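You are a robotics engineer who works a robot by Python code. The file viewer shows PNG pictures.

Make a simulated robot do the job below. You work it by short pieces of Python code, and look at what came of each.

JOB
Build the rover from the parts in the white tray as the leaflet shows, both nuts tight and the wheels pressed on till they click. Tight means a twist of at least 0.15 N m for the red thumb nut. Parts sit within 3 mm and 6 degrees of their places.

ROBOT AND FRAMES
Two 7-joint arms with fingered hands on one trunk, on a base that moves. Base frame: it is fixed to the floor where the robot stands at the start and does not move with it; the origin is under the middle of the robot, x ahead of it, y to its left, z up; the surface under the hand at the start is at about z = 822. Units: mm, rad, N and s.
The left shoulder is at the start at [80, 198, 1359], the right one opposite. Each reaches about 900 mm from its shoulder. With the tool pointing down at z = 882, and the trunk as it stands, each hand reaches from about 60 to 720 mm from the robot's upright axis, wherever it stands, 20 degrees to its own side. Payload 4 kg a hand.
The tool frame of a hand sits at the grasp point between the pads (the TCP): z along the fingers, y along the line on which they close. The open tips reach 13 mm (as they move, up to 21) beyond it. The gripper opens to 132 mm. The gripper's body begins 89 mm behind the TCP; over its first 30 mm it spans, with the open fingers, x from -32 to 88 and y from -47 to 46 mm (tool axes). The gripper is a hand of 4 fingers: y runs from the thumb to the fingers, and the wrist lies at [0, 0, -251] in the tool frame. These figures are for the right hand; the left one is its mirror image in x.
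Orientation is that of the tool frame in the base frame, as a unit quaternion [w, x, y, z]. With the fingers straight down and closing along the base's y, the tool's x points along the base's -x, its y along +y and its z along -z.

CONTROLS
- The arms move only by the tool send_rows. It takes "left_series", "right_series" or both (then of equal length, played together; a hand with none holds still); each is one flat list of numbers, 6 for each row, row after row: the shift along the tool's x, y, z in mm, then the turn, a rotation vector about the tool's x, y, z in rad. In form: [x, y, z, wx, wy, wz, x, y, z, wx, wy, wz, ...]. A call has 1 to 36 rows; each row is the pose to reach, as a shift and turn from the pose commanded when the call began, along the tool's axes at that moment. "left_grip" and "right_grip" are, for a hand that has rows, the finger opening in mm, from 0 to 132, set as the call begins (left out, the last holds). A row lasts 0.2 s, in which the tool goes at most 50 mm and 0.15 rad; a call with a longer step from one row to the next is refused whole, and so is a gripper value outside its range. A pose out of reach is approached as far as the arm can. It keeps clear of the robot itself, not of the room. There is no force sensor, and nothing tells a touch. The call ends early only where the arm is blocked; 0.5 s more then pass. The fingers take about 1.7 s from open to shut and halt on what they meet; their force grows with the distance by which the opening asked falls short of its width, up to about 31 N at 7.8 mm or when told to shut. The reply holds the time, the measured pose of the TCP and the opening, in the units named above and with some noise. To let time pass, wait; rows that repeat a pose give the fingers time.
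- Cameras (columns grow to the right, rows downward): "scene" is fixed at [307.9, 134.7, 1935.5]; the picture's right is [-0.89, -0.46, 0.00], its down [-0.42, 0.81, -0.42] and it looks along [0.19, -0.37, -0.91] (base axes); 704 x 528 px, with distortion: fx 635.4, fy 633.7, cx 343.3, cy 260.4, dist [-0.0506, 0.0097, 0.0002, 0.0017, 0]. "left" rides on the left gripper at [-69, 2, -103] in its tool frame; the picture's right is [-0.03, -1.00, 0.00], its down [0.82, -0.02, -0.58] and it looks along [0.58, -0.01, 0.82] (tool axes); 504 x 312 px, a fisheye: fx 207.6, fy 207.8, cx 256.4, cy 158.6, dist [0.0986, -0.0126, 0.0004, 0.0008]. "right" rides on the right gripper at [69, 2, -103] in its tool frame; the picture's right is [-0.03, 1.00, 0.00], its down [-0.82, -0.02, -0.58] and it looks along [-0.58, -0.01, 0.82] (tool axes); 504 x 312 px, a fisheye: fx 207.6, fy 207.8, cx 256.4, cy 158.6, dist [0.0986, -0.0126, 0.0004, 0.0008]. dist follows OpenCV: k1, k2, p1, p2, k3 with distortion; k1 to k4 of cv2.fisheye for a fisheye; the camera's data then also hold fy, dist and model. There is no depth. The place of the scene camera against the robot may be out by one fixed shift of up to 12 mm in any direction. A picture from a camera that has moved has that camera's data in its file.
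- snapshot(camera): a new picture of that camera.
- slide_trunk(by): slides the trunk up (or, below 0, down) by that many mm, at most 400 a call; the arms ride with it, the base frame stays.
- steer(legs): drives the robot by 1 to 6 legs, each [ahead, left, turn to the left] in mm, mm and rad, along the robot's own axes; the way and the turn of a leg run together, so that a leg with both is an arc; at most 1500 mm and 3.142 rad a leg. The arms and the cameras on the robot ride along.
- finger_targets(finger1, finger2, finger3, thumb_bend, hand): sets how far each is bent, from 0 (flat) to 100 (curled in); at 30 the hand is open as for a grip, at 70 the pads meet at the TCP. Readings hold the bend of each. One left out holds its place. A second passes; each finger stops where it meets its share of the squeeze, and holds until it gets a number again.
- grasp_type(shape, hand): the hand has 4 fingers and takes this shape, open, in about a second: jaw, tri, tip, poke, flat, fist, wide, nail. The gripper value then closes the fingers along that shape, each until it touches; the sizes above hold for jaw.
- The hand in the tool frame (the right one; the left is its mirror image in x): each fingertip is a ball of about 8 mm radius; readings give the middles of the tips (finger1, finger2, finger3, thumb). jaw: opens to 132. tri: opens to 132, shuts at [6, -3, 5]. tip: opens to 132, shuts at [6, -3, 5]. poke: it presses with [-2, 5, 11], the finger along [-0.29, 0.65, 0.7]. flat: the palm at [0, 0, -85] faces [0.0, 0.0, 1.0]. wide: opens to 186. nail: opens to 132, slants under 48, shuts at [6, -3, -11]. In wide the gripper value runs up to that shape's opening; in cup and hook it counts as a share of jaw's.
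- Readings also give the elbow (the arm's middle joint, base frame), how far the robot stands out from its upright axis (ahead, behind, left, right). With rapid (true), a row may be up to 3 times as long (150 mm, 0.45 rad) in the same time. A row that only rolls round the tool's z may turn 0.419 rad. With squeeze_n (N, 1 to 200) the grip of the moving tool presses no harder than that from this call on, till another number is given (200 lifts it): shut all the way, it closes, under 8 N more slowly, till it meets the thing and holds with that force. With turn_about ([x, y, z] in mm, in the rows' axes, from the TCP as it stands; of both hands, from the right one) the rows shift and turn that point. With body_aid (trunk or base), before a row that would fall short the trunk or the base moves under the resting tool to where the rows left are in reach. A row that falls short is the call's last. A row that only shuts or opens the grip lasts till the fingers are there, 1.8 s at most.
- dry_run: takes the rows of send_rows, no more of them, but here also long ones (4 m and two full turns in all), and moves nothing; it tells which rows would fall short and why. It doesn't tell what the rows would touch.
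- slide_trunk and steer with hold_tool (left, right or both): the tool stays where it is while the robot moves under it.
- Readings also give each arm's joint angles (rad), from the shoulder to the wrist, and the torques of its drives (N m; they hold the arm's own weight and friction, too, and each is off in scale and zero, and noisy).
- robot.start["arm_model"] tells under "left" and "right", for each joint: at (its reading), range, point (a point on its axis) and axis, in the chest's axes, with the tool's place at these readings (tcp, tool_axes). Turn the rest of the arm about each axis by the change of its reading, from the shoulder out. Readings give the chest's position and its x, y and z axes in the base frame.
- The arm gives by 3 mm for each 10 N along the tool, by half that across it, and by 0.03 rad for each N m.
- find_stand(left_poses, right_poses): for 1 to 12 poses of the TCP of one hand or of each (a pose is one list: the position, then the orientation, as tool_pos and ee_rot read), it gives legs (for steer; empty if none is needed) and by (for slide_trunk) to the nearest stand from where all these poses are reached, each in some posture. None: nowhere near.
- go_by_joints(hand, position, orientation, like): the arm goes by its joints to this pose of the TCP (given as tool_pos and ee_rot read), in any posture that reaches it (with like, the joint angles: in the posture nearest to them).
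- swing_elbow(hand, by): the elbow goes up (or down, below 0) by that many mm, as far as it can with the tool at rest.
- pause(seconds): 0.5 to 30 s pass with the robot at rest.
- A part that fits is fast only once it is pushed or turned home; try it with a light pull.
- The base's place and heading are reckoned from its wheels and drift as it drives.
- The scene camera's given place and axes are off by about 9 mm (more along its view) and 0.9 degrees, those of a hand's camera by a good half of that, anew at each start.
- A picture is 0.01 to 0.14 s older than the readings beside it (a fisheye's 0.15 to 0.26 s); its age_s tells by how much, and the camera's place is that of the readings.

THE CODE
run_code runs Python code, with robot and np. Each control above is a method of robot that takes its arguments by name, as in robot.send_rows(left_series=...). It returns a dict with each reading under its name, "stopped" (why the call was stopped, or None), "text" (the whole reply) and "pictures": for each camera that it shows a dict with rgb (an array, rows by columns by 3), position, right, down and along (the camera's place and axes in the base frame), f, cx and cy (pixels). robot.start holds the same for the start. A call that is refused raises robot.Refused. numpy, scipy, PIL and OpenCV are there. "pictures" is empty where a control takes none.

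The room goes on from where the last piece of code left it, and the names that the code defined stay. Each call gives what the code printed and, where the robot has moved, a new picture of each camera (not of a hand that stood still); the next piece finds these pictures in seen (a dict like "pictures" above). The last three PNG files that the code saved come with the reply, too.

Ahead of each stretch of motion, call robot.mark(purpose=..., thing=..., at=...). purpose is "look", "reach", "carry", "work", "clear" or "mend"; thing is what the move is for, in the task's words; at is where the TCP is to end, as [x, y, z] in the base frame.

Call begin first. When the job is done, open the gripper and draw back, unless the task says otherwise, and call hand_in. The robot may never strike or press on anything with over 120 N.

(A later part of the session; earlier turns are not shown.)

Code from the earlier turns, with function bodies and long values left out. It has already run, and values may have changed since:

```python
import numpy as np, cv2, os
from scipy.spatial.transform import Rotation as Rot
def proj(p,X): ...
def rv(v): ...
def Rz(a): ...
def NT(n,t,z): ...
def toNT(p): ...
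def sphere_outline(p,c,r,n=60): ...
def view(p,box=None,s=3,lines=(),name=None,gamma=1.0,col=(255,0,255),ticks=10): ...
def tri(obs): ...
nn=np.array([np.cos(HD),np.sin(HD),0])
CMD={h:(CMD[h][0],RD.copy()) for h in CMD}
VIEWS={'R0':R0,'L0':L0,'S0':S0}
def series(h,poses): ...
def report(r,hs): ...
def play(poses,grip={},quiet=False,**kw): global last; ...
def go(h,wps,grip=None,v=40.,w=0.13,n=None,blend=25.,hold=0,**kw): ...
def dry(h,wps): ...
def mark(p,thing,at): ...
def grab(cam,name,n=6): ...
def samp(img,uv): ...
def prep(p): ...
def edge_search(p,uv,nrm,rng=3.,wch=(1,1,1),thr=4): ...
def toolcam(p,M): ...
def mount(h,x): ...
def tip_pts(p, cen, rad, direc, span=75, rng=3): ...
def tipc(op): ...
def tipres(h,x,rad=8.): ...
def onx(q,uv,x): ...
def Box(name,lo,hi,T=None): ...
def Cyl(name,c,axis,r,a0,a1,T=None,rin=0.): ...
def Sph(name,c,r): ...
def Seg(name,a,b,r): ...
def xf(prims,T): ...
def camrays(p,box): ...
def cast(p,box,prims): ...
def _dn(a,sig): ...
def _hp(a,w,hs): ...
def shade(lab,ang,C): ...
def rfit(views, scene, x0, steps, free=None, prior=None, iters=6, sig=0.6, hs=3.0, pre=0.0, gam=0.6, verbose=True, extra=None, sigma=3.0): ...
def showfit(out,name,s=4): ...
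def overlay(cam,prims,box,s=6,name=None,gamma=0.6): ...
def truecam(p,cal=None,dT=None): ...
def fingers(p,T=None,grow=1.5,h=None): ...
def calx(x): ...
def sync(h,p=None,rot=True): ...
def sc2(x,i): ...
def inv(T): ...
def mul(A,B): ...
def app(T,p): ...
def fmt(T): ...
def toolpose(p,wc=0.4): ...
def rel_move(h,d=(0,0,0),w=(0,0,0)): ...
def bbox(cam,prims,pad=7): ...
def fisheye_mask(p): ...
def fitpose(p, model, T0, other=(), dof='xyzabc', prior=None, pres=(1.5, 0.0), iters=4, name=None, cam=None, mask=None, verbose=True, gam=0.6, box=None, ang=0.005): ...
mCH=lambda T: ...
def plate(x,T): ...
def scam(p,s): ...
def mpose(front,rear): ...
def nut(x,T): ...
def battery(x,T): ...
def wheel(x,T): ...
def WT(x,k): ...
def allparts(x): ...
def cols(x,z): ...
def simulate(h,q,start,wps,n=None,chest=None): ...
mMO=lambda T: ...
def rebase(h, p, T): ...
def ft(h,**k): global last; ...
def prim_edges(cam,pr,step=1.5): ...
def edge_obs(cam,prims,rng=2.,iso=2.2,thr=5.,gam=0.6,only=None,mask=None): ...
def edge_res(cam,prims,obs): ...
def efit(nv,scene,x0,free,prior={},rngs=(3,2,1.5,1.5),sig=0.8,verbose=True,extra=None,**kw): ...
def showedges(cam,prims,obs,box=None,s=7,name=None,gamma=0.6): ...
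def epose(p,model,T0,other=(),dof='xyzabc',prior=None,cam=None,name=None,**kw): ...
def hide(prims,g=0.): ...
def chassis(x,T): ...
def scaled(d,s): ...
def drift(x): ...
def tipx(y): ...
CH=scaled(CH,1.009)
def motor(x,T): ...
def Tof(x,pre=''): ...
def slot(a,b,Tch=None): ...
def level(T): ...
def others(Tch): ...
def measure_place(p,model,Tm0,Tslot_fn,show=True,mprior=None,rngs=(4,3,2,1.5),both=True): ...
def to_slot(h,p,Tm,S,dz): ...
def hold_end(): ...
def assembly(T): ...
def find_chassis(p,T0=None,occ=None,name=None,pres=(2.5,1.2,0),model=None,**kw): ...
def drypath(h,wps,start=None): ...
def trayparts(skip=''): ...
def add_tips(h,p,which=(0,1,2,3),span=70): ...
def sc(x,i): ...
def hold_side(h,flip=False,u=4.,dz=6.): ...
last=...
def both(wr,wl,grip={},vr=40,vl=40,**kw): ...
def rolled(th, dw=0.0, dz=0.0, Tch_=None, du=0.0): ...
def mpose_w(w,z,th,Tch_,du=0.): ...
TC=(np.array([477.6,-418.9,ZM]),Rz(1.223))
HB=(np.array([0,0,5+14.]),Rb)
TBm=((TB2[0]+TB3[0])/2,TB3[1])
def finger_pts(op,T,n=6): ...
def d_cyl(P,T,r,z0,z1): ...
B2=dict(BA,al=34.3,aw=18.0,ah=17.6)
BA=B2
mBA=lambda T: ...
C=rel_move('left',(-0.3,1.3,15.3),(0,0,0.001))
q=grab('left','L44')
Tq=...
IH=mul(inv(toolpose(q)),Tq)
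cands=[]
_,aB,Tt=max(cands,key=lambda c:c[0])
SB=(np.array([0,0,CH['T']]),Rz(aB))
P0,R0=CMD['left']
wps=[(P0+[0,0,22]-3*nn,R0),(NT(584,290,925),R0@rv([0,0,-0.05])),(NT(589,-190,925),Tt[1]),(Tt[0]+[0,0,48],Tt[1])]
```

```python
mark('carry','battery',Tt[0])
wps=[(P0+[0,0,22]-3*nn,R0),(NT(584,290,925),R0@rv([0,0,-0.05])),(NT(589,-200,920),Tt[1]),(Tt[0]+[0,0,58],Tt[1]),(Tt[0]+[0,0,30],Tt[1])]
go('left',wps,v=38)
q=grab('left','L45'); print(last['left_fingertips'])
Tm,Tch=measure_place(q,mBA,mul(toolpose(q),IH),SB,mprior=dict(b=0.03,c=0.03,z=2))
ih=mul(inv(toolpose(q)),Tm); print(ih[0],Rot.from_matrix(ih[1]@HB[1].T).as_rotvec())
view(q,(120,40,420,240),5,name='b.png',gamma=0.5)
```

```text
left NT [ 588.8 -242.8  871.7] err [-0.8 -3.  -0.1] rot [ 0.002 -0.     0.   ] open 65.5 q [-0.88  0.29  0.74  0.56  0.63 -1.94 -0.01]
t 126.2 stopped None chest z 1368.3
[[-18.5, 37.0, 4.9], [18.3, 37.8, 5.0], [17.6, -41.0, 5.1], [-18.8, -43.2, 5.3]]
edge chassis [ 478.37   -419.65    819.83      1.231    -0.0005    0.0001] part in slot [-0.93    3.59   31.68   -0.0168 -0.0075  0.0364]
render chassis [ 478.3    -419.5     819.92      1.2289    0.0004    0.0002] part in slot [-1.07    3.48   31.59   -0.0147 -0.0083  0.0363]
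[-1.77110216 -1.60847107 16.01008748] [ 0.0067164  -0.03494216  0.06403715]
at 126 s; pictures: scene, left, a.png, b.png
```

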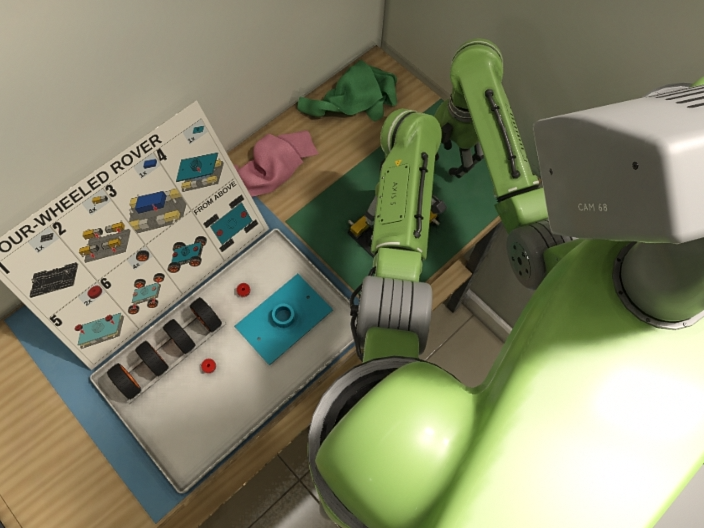

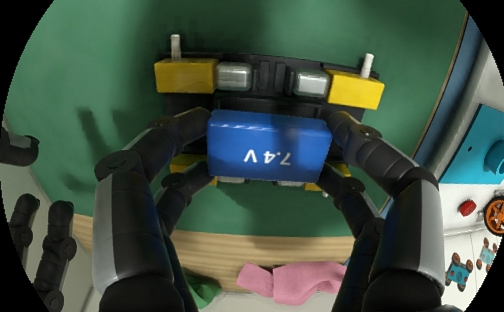

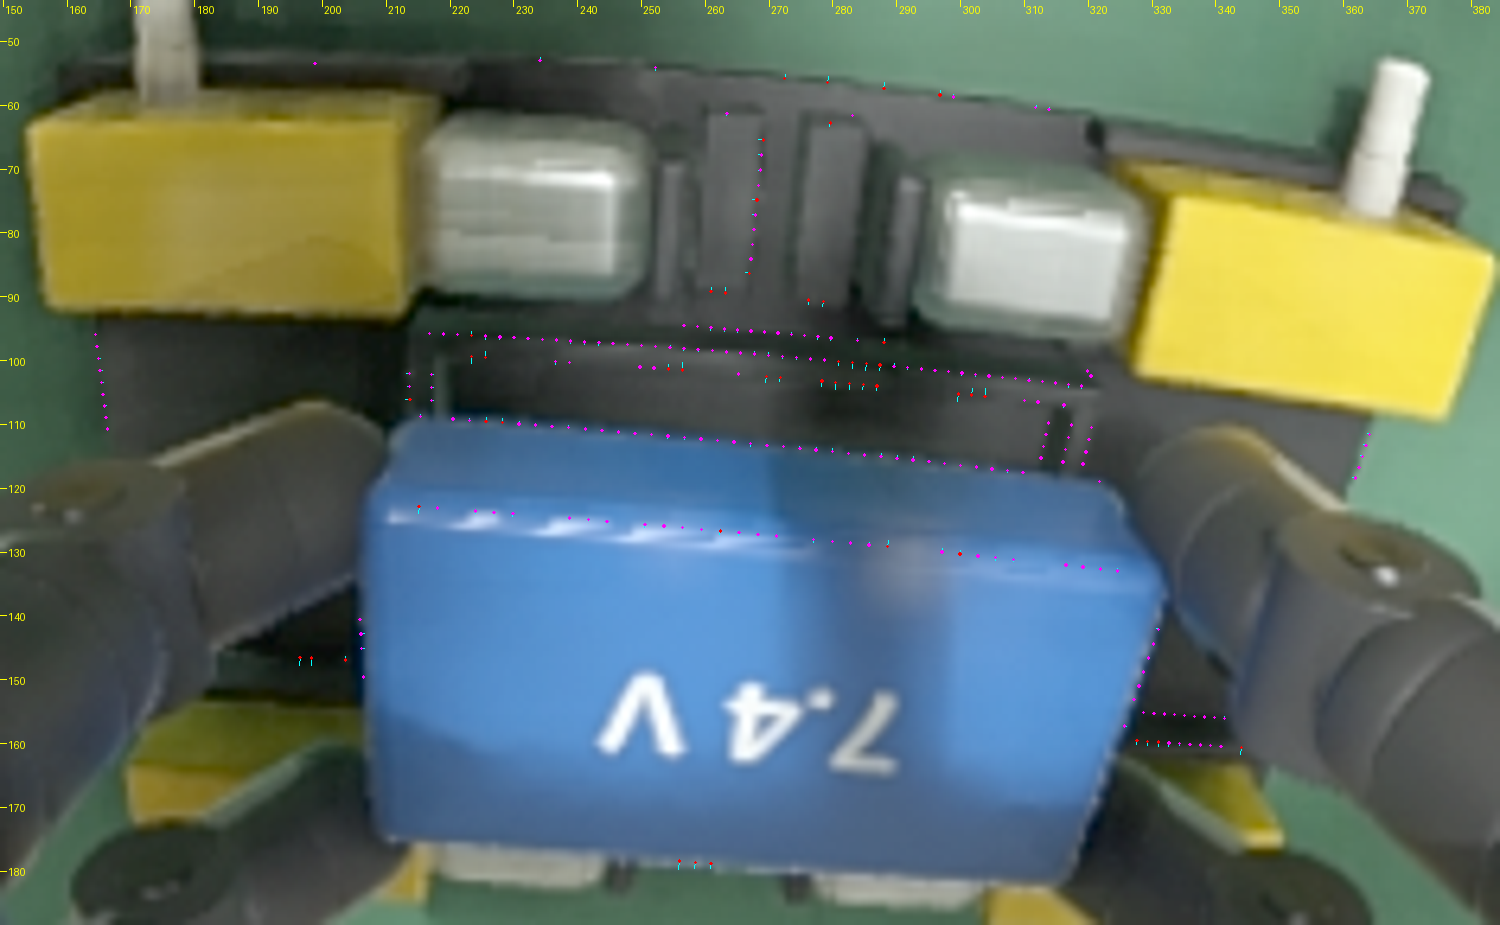

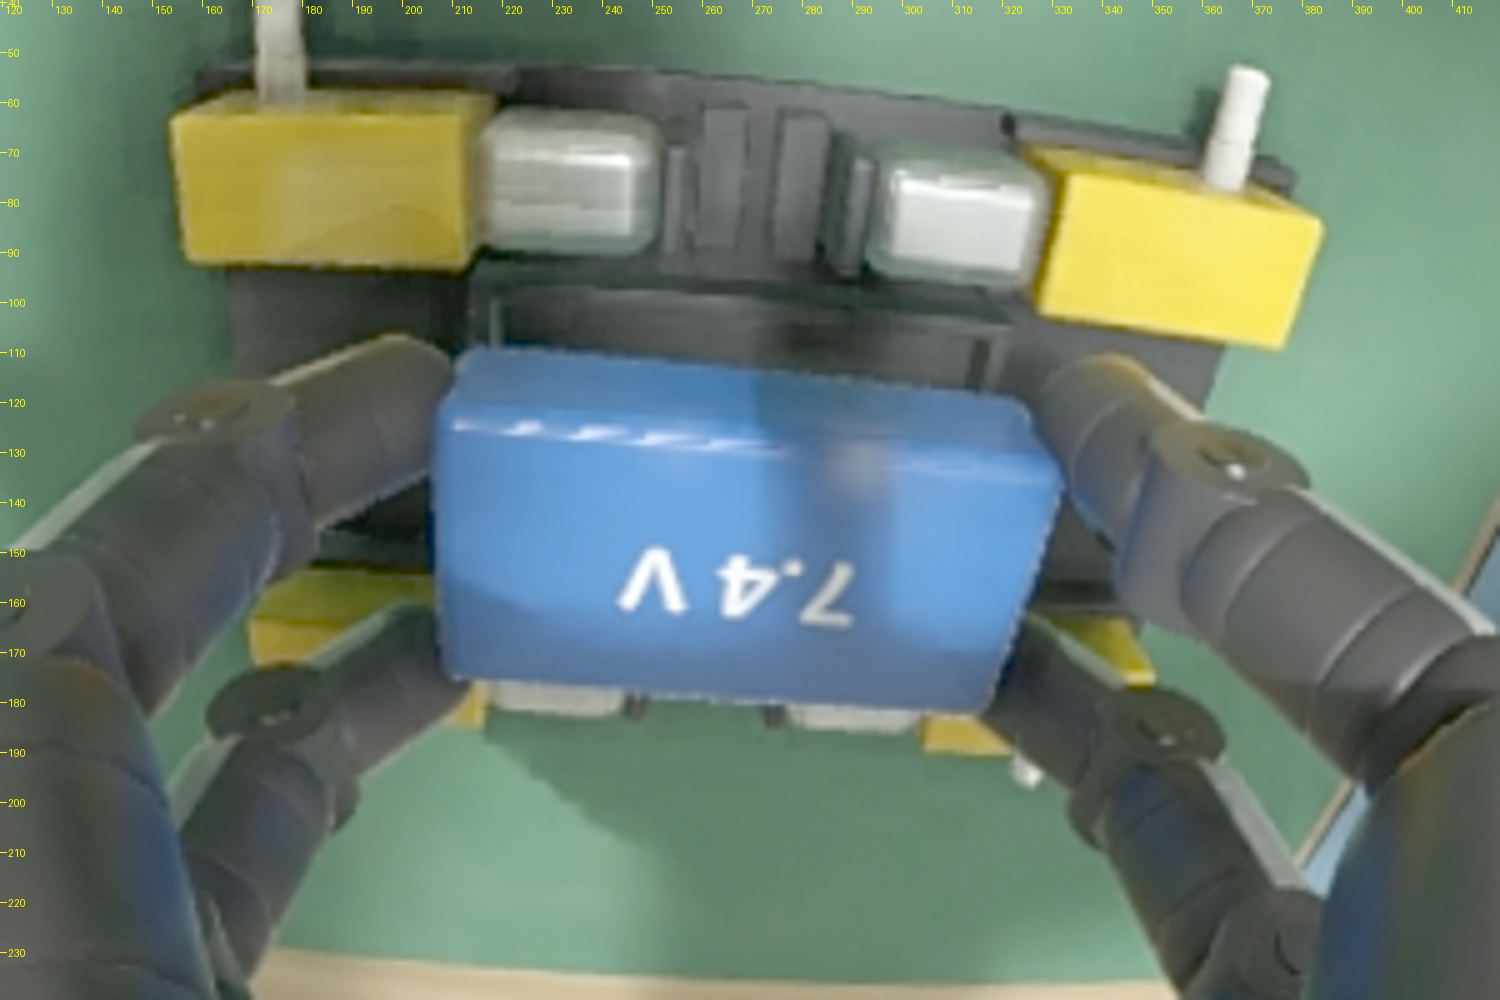

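```python
from scipy.optimize import least_squares
from scipy.ndimage import map_coordinates, gaussian_filter
def samp(cam,P,ch=0,sig=0.7):
    im=gaussian_filter(cam['rgb'][...,ch].astype(float),sig); uv=proj(cam,P); return map_coordinates(im,[uv[:,1],uv[:,0]],order=1)
q3=VIEWS['L43']; c3=truecam(q3)
T3=epose(q3,mBA,TBm,fingers(q3),dof='xya',rngs=(4,3,2,1.5),verbose=False)
gx,gy=np.meshgrid(np.arange(-19,19,0.4),np.arange(-9,9,0.4)); Gp=np.stack([gx.ravel(),gy.ravel(),np.full(gx.size,18.)],1)
def hp(v):
    v=v.reshape(gx.shape); v=v-gaussian_filter(v,8); return (v/v.std()).ravel()
ref=hp(samp(c3,Gp@T3[1].T+T3[0]))
for nm in('L42','L44','L45'):
    qq=VIEWS[nm]; c=truecam(qq)
    T0=T3 if nm=='L42' else mul(toolpose(qq),IH)
    def TT(x): return (T0[0]+T0[1]@x[:3],T0[1]@rv([0,0,x[3]/20]))
    x=np.zeros(4)
    for sg in(2,0.7):
        ref=hp(samp(c3,Gp@T3[1].T+T3[0],sig=sg))
        f=lambda x:hp(samp(c,Gp@TT(x)[1].T+TT(x)[0],sig=sg*(1.08 if nm!='L42' else 0.8)))-ref
        r=least_squares(f,x,diff_step=None,x_scale=1,jac='3-point'); x=r.x
    ih=mul(inv(toolpose(qq)),TT(x)); print(nm,fmt(TT(x)),'in hand',ih[0].round(2),Rot.from_matrix(ih[1]@HB[1].T).as_rotvec().round(4),np.sqrt(np.mean(r.fun**2)))
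print(fmt(T3))
view(VIEWS['L44'],(190,95,350,200),8,name='a.png',gamma=0.6);view(VIEWS['L45'],(190,95,350,200),8,name='b.png',gamma=0.6)
```

```text
Traceback (most recent call last):
  File "code32", line 64, in efit
    cam,pr=scene(x,i); cam=dict(cam); cam.update(cache.get(i,{})); obs.append(edge_obs(cam,pr,rng,**kw)); cache[i]={k:cam[k] for k in('gspl','gkey')}
                                                                              ~~~~~~~~^^^^^^^^^^^^^^^^^
  File "code32", line 43, in edge_obs
    e,o2,g=edge_search(dict(spl=cam['gspl']),uv[ok],nr[ok],rng,thr=thr)
           ~~~~~~~~~~~^^^^^^^^^^^^^^^^^^^^^^^^^^^^^^^^^^^^^^^^^^^^^^^^^
  File "code12", line 12, in edge_search
    v=(samp(prep(p),pts)+samp(prep(p),pts+0.7*tg)+samp(prep(p),pts-0.7*tg))/3*np.array(wch)
       ~~~~^^^^^^^^^^^^^
  File "code86", line 4, in samp
    im=gaussian_filter(cam['rgb'][...,ch].astype(float),sig); uv=proj(cam,P); return map_coordinates(im,[uv[:,1],uv[:,0]],order=1)
                       ~~~^^^^^^^
IndexError: only integers, slices (`:`), ellipsis (`...`), numpy.newaxis (`None`) and integer or boolean arrays are valid indices
at 126 s; pictures: none, as the robot has not moved
```

```python
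def samp(img,uv):
    return np.stack([map_coordinates(img[...,c],[uv[...,1],uv[...,0]],order=3,mode='nearest',prefilter=False) for c in range(3)],-1)
def samp3(cam,P,ch=0,sig=0.7):
    im=gaussian_filter(cam['rgb'][...,ch].astype(float),sig); uv=proj(cam,P); return map_coordinates(im,[uv[:,1],uv[:,0]],order=1)
q3=VIEWS['L43']; c3=truecam(q3)
T3=epose(q3,mBA,TBm,fingers(q3),dof='xya',rngs=(4,3,2,1.5),verbose=False)
gx,gy=np.meshgrid(np.arange(-19,19,0.4),np.arange(-9,9,0.4)); Gp=np.stack([gx.ravel(),gy.ravel(),np.full(gx.size,18.)],1)
def hpf(v):
    v=v.reshape(gx.shape); v=v-gaussian_filter(v,8); return (v/v.std()).ravel()
IHs_={}
for nm in('L42','L44','L45'):
    qq=VIEWS[nm]; c=truecam(qq)
    T0=T3 if nm=='L42' else mul(toolpose(qq),IH)
    def TT(x): return (T0[0]+T0[1]@x[:3],T0[1]@rv([0,0,x[3]/20]))
    x=np.ones(4)*0.01
    for sg in(2,0.7):
        ref=hpf(samp3(c3,Gp@T3[1].T+T3[0],sig=sg))
        f=lambda x:hpf(samp3(c,Gp@TT(x)[1].T+TT(x)[0],sig=sg*(1.08 if nm!='L42' else 0.8)))-ref
        r=least_squares(f,x,jac=lambda x:np.stack([(f(x+e*0.1)-f(x-e*0.1))/0.2 for e in np.eye(4)],1)); x=r.x
    ih=mul(inv(toolpose(qq)),TT(x)); IHs_[nm]=ih; print(nm,fmt(TT(x)),'in hand',ih[0].round(2),Rot.from_matrix(ih[1]@HB[1].T).as_rotvec().round(4),np.sqrt(np.mean(r.fun**2)))
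print(fmt(T3))
q=VIEWS['L45']
overlay(truecam(q),mBA(mul(toolpose(q),IHs_['L45']))+fingers(q,grow=0),(190,95,350,200),8,name='a.png')
```

```text
L42 [668.81   102.44   826.79    -0.0916   0.       0.    ] in hand [ 0.78 -5.92 79.62] [ 0.0016 -0.0015 -0.0131] 0.17782123696194985
L44 [665.2    103.27   827.12    -0.1442  -0.0015   0.0067] in hand [-0.7  -1.77 16.97] [-0.    0.    0.05] 0.14031809468669212
L45 [ 475.98   -419.45    854.21      1.2085   -0.0024    0.0014] in hand [-0.49 -1.88 17.31] [-0.     -0.      0.0699] 0.3316098388166736
[668.76   102.1    824.5     -0.0958   0.       0.    ]
at 126 s; pictures: a.png
```

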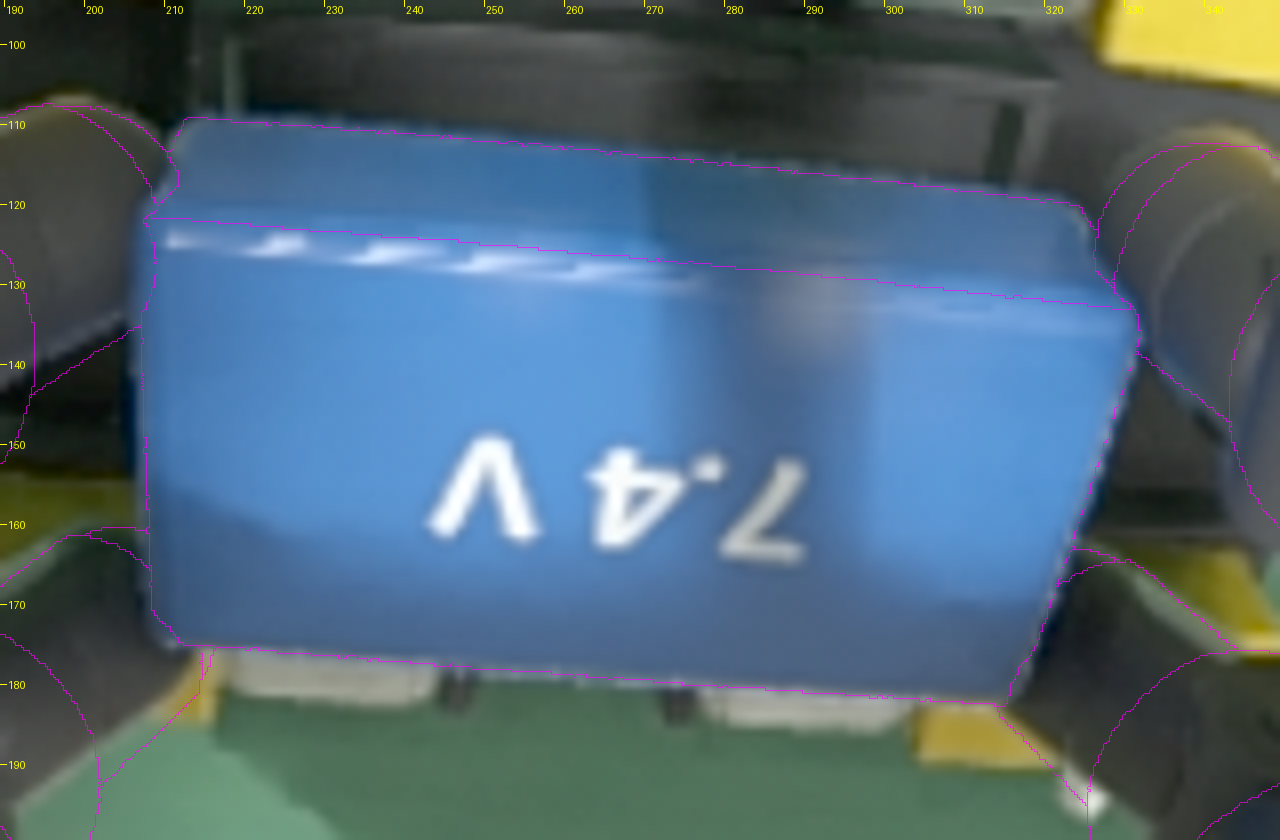

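```python
IH=(np.array([-0.55,-1.75,17.2]),rv([0,0,0.062])@HB[1])
Tm=mul(toolpose(q),IH); print('in slot',fmt(mul(inv(mul(Tch,SB)),Tm)))
C,_=to_slot('left',q,Tm,mul(level(Tch),SB),12)
print(toNT(C[0]-CMD['left'][0]))
go('left',C,v=8)
q=grab('left','L46')
Tm=mul(toolpose(q),IH)
occ=fingers(q)+hide(mBA(Tm),1.0)
Ta=epose(q,assembly,Tch,occ,prior=dict(b=0.003,c=0.003),rngs=(4,3,2,1.5),name='a.png')
Tb=epose(q,mCH,Tch,occ+others(Tch),prior=dict(b=0.003,c=0.003),rngs=(4,3,2,1.5))
Tc=fitpose(q,mCH,level(Tb),occ+others(Tch),prior=dict(b=0.001,c=0.001),pres=(0.,))
for T in(Ta,Tb,Tc): print(fmt(T),'in slot',fmt(mul(inv(mul(T,SB)),Tm)))
overlay(truecam(q),mBA(Tm)+assembly(Tb)+fingers(q,grow=0),(170,60,380,210),7,name='b.png',gamma=0.45)
```

```text
in slot [-0.8     2.32   30.44   -0.0136 -0.0023  0.0012]
[  2.32388529   0.83637001 -18.43948226]
left NT [ 590.2 -240.4  854.8] err [-1.8 -1.4  1.5] rot [-0.005 -0.    -0.009] open 65.4 q [-0.88  0.32  0.68  0.55  0.6  -1.87 -0.04]
t 127.5 stopped None chest z 1369.8
edge rms [(463, 0.54)] x=0.4506±0.08  y=0.6982±0.073  z=0.1573±0.15  a=-0.002977±0.0011  b=0.003625±0.0021  c=-0.0001368±0.0023
edge rms [(131, 0.41)] x=0.2733±0.2  y=1.134±0.23  z=1.158±0.55  a=0.0003211±0.0033  b=0.0001486±0.0029  c=-0.0005749±0.0029
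rms [6.5] laststep 0.12 x=0.2517±0.045  y=-0.09956±0.042  z=-0.7258±0.11  a=-0.005457±0.00061  b=3.753e-05±0.00088  c=-0.0002353±0.00089
[ 477.83   -418.92    820.03      1.227    -0.0002    0.0038] in slot [-0.18   -1.12   13.62   -0.0046  0.0064 -0.0069]
[ 477.36   -418.94    821.03      1.2303   -0.0007    0.0003] in slot [-0.     -1.61   12.62   -0.0079  0.0068 -0.0035]
[ 477.53   -418.73    820.31      1.2248   -0.0002    0.    ] in slot [-0.25   -1.52   13.34   -0.0025  0.0064 -0.0032]
at 127 s; pictures: scene, left, a.png, b.png
```

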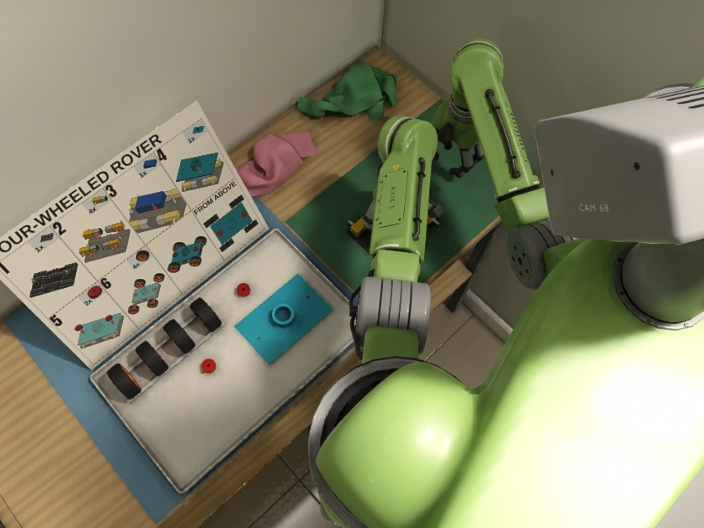

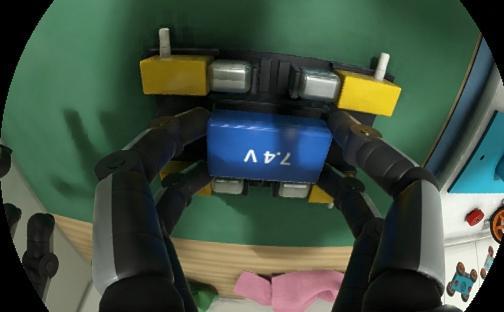

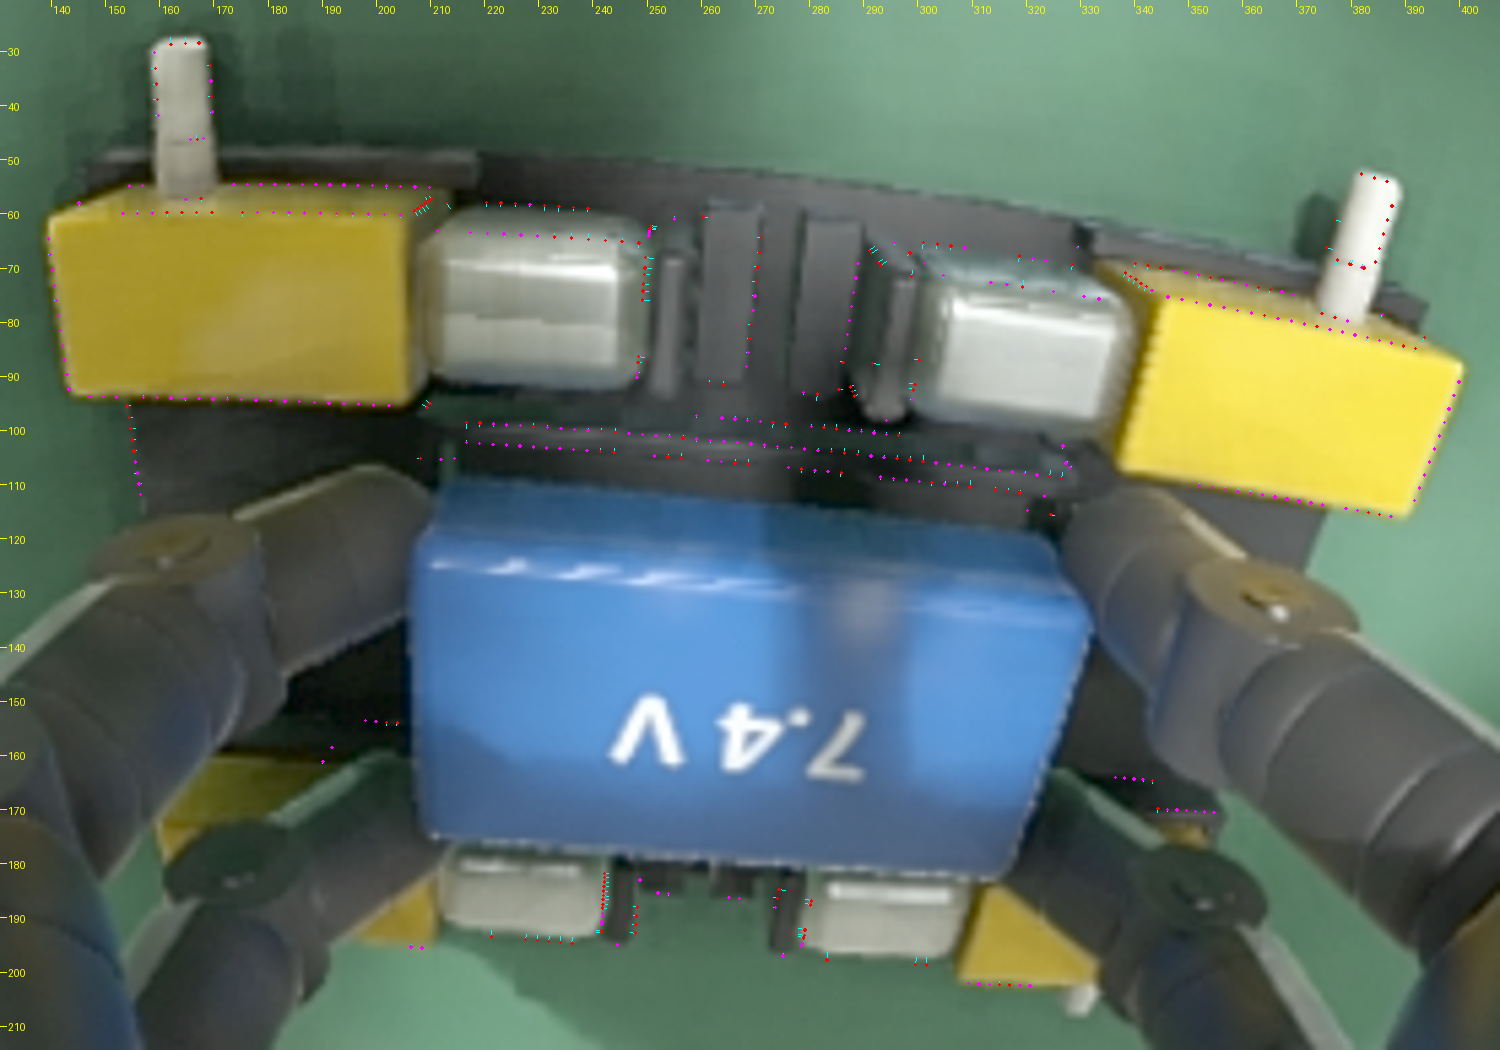

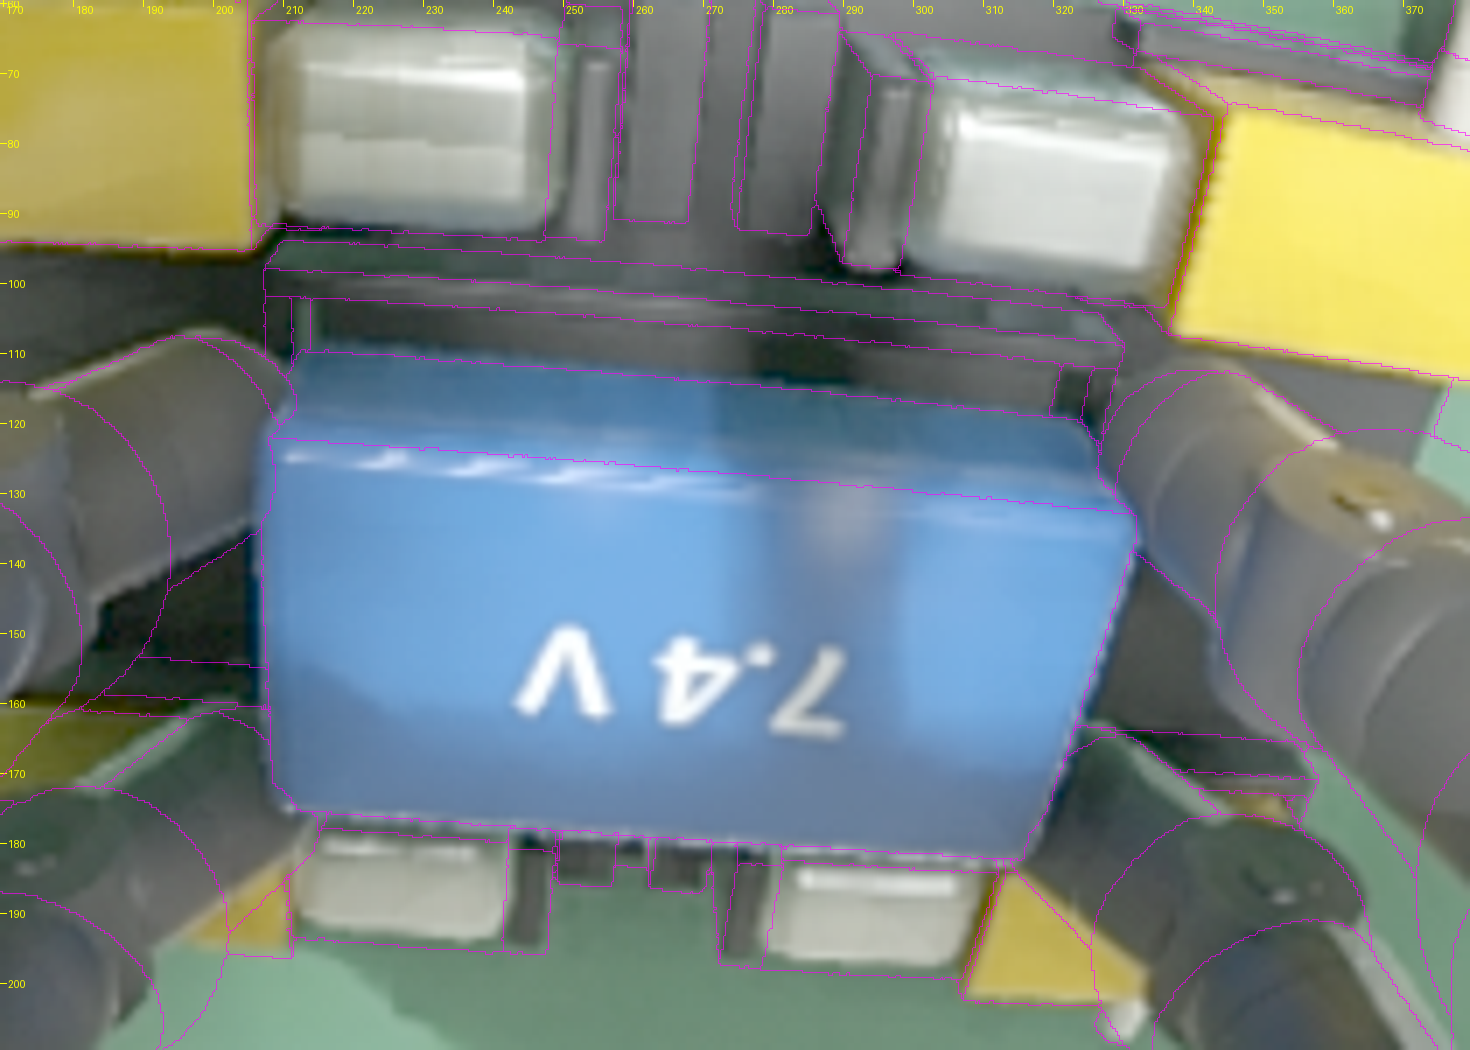

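```python
Tch=Ta
P,R=CMD['left']; dv=Tch[1]@[0.15,1.3,0]
go('left',[(P+dv+[0,0,-3],R),(P+dv+[0,0,-9.8],R)],v=3.,blend=1)
q=grab('left','L47')
Tm=epose(q,mBA,mul(toolpose(q),IH),fingers(q,grow=0.5),dof='xyza',prior=dict(z=0.3),rngs=(3,2,1.5))
print(mul(inv(toolpose(q)),Tm)[0])
occ=fingers(q)+hide(mBA(Tm),1.0)
Ta=epose(q,assembly,Tch,occ,prior=dict(b=0.003,c=0.003),rngs=(4,3,2,1.5))
print(fmt(Ta),'in slot',fmt(mul(inv(mul(Ta,SB)),Tm)))
view(q,(170,60,380,210),7,name='b.png',gamma=0.45)
```

```text
left NT [ 589.7 -240.9  847.5] err [-0.9 -2.   4. ] rot [-0.006 -0.     0.001] open 65.5 q [-0.88  0.32  0.66  0.55  0.58 -1.84 -0.04]
t 129.0 stopped None chest z 1369.9
edge rms [(129, 0.59)] x=0.17±0.23  y=0.05102±0.15  z=0.6146±0.25  a=-0.004156±0.0044
[-0.59039486 -1.92279622 16.58535184]
edge rms [(425, 0.59)] x=0.3304±0.07  y=-0.2163±0.07  z=0.6309±0.14  a=0.003197±0.0011  b=0.0009668±0.002  c=0.00178±0.0022
[ 478.14   -418.68    820.66      1.2302    0.0016    0.0047] in slot [-0.61    0.26    5.66   -0.0029  0.0054 -0.008 ]
at 129 s; pictures: scene, left, b.png
```

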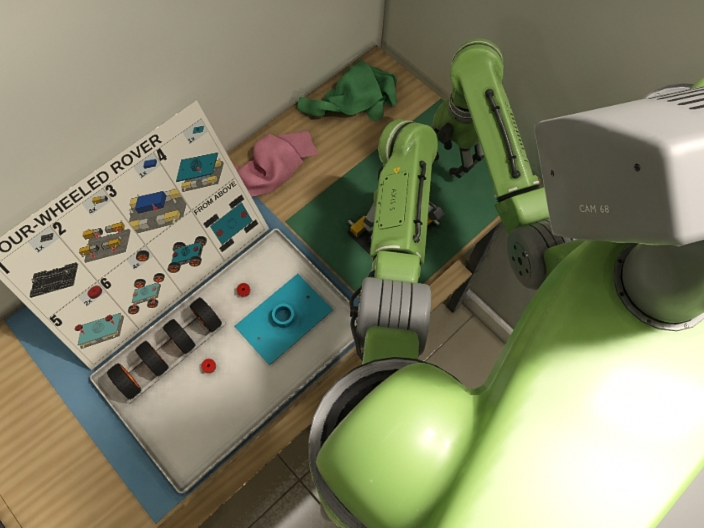

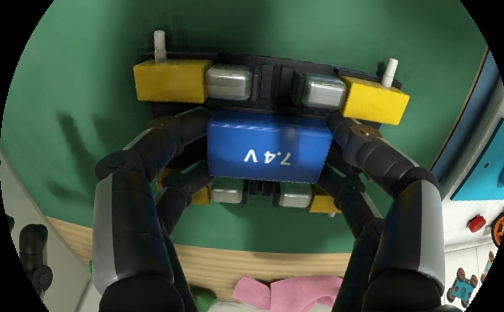

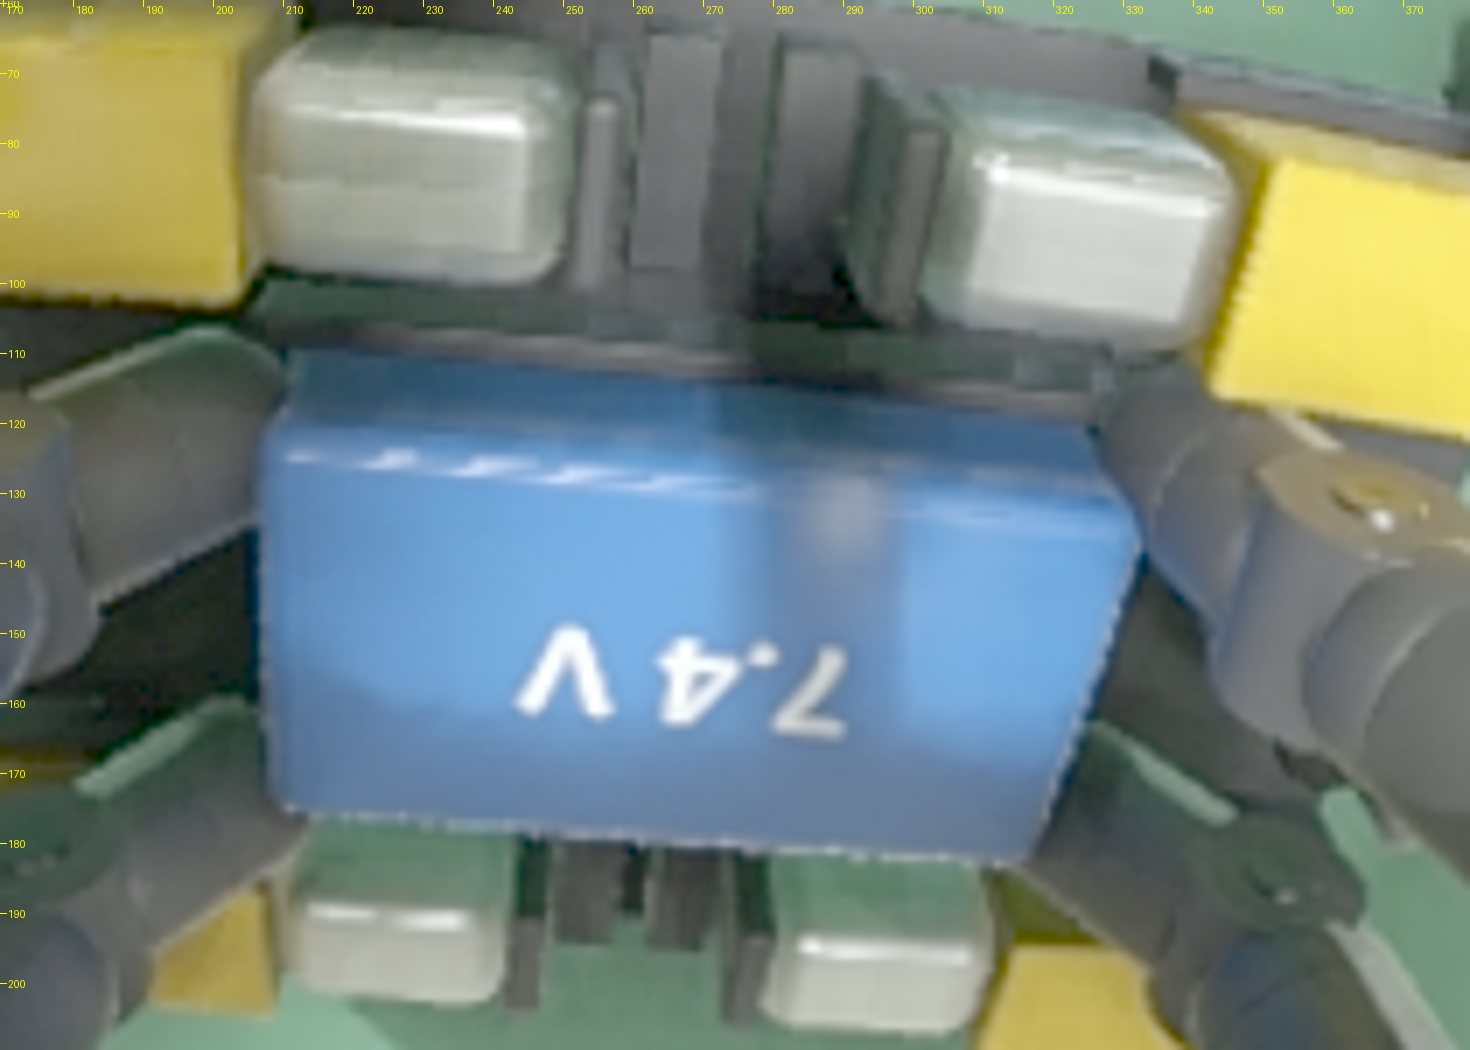

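```python
P,R=CMD['left']
mark('clear','battery',P+[0,0,45])
ps=[(P+[0,0,0.7],R),(P+[0,0,1.5],R),(P+[0,0,2],R@rv([0,0,0.01])),(P+[0,0,2.5],R@rv([0,0,0.03])),(P+[0,0,5],R@rv([0,0,0.05])),(P+[0,0,12],R@rv([0,0,0.06])),(P+[0,0,24],R@rv([0,0,0.06])),(P+[0,0,38],R@rv([0,0,0.06])),(P+[0,0,45],R@rv([0,0,0.06]))]
play({'left':ps},{'left':79})
q=grab('left','L48')
Tm0=mul(Ta,SB)
Ta=epose(q,assembly,Ta,fingers(q)+hide(mBA(Tm0),1.0),prior=dict(b=0.003,c=0.003),rngs=(4,3,2,1.5))
Tm=epose(q,mBA,mul(Ta,SB),fingers(q,grow=0.5)+hide(assembly(Ta),0.3),prior=dict(b=0.1,c=0.1),rngs=(4,3,2,1.5),name='a.png')
print(fmt(Ta),'in slot',fmt(mul(inv(mul(Ta,SB)),Tm)))
view(q,(150,40,400,200),6,name='b.png',gamma=0.45)
```

```text
left NT [ 590.8 -240.5  889.1] err [ 0.1 -1.7  0.6] rot [-0.    -0.005  0.002] open 79.4 q [-0.88  0.27  0.8   0.57  0.65 -1.99 -0.03]
t 132.0 stopped None chest z 1369.8
edge rms [(676, 0.52)] x=-0.6875±0.072  y=-0.2788±0.079  z=1.741±0.16  a=-0.00131±0.0011  b=-0.000584±0.0021  c=-0.001462±0.0021
edge rms [(31, 0.5)] x=-33.5±4e+03  y=0.1299±3.5e+03  z=-0.3735±1.1e+04  a=-0.004132±1.4  b=-0.00209±0.1  c=-0.001568±0.1
[ 478.19   -419.42    822.4       1.2289    0.0001    0.0041] in slot [-33.5      0.13    -0.37    -0.0041  -0.0016  -0.0021]
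at 132 s; pictures: scene, left, a.png, b.png
```

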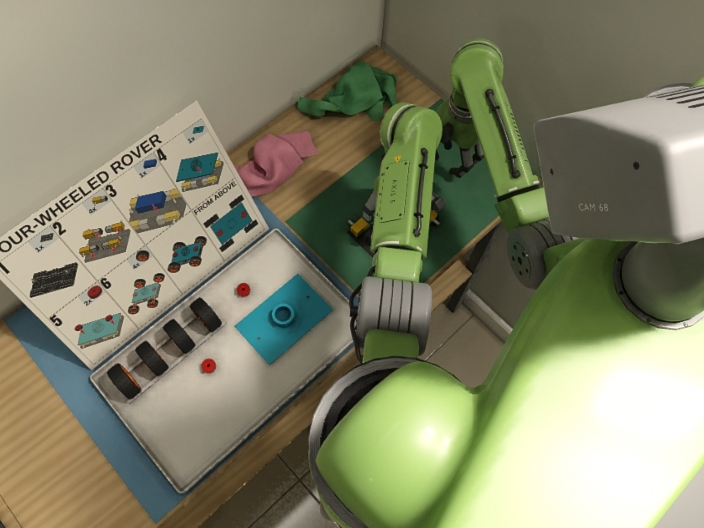

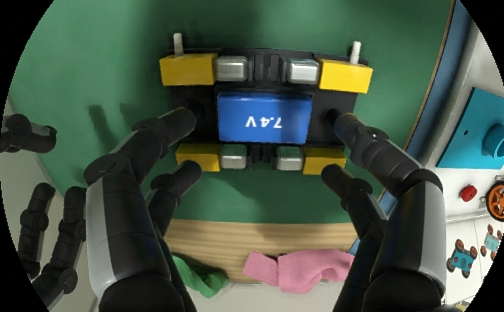

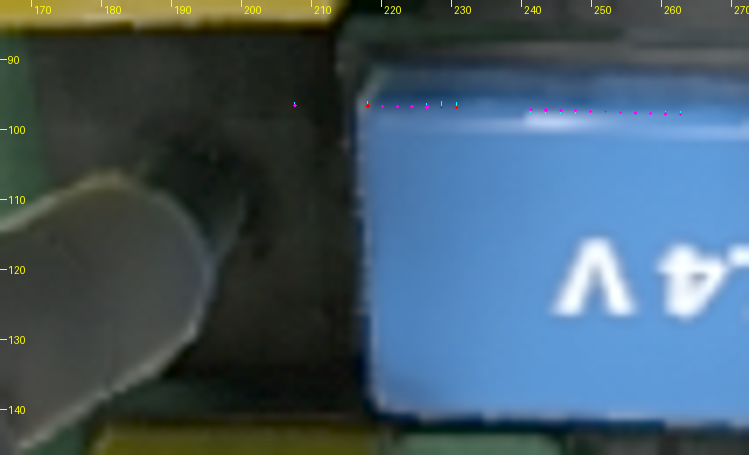

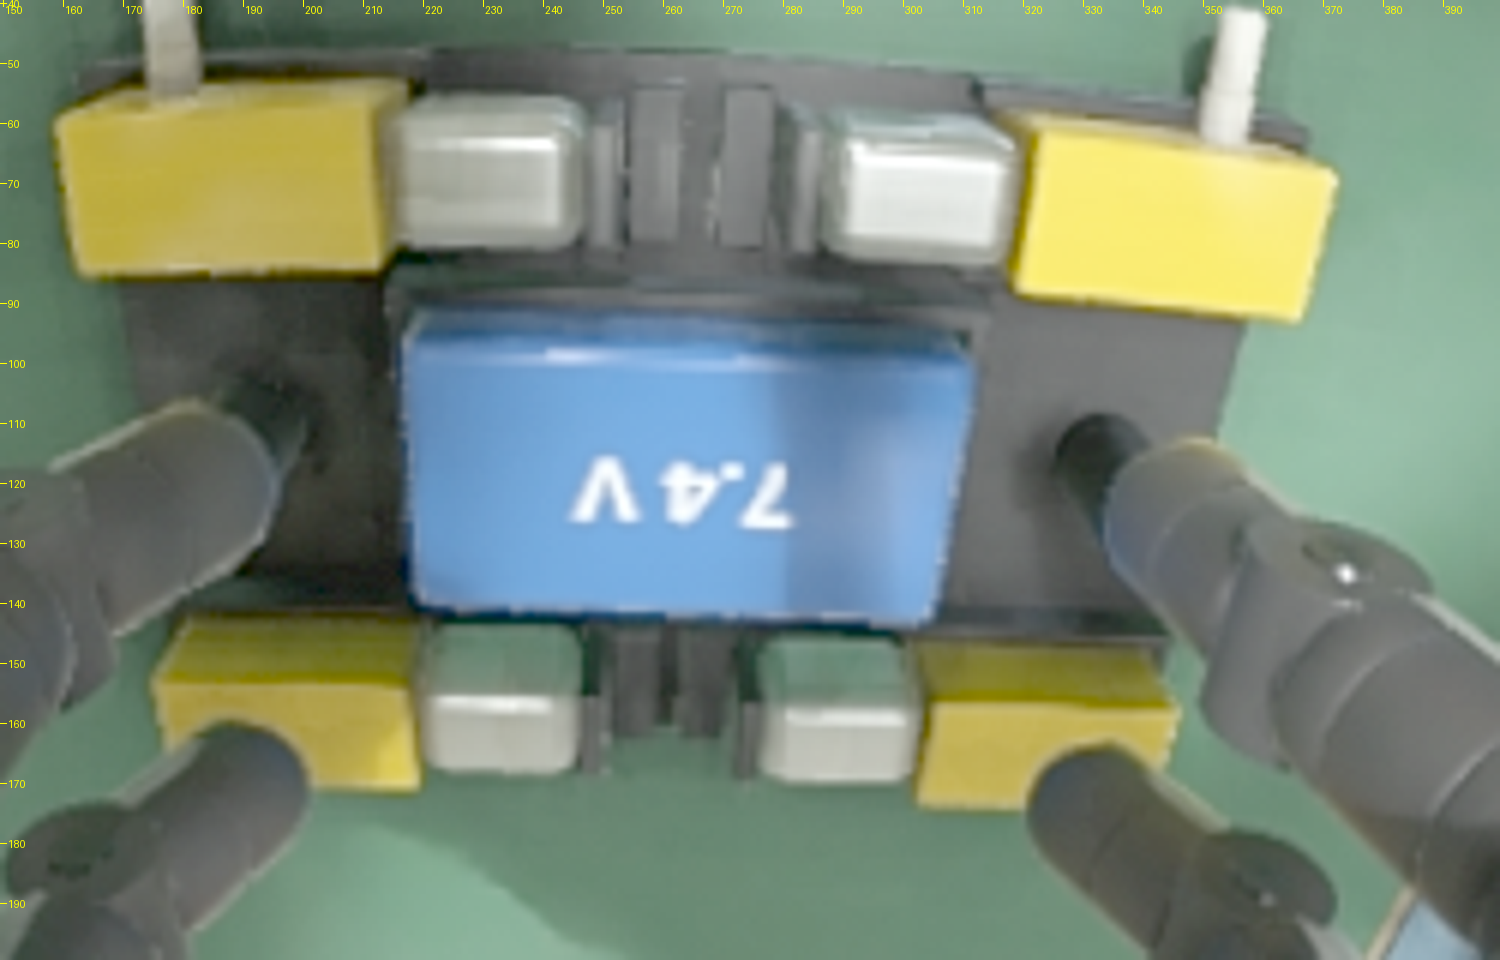

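```python
q=VIEWS['L48']
Tm=epose(q,mBA,mul(Ta,SB),fingers(q,grow=0.5),prior=dict(b=0.03,c=0.03),rngs=(3,2,1.5))
print('in slot',fmt(mul(inv(mul(Ta,SB)),Tm)))
overlay(truecam(q),mBA(mul(Ta,SB))+assembly(Ta),(200,70,330,160),10,name='a.png',gamma=0.45)
s=grab('scene','S48')
view(s,(0,95,285,380),5,name='b.png')
```

```text
edge rms [(149, 0.37)] x=-0.5505±0.19  y=0.4986±0.28  z=2.581±0.38  a=-0.00111±0.008  b=-0.01614±0.011  c=0.002872±0.018
in slot [-0.55    0.5     2.58   -0.0011  0.0029 -0.0161]
at 132 s; pictures: a.png, b.png
```

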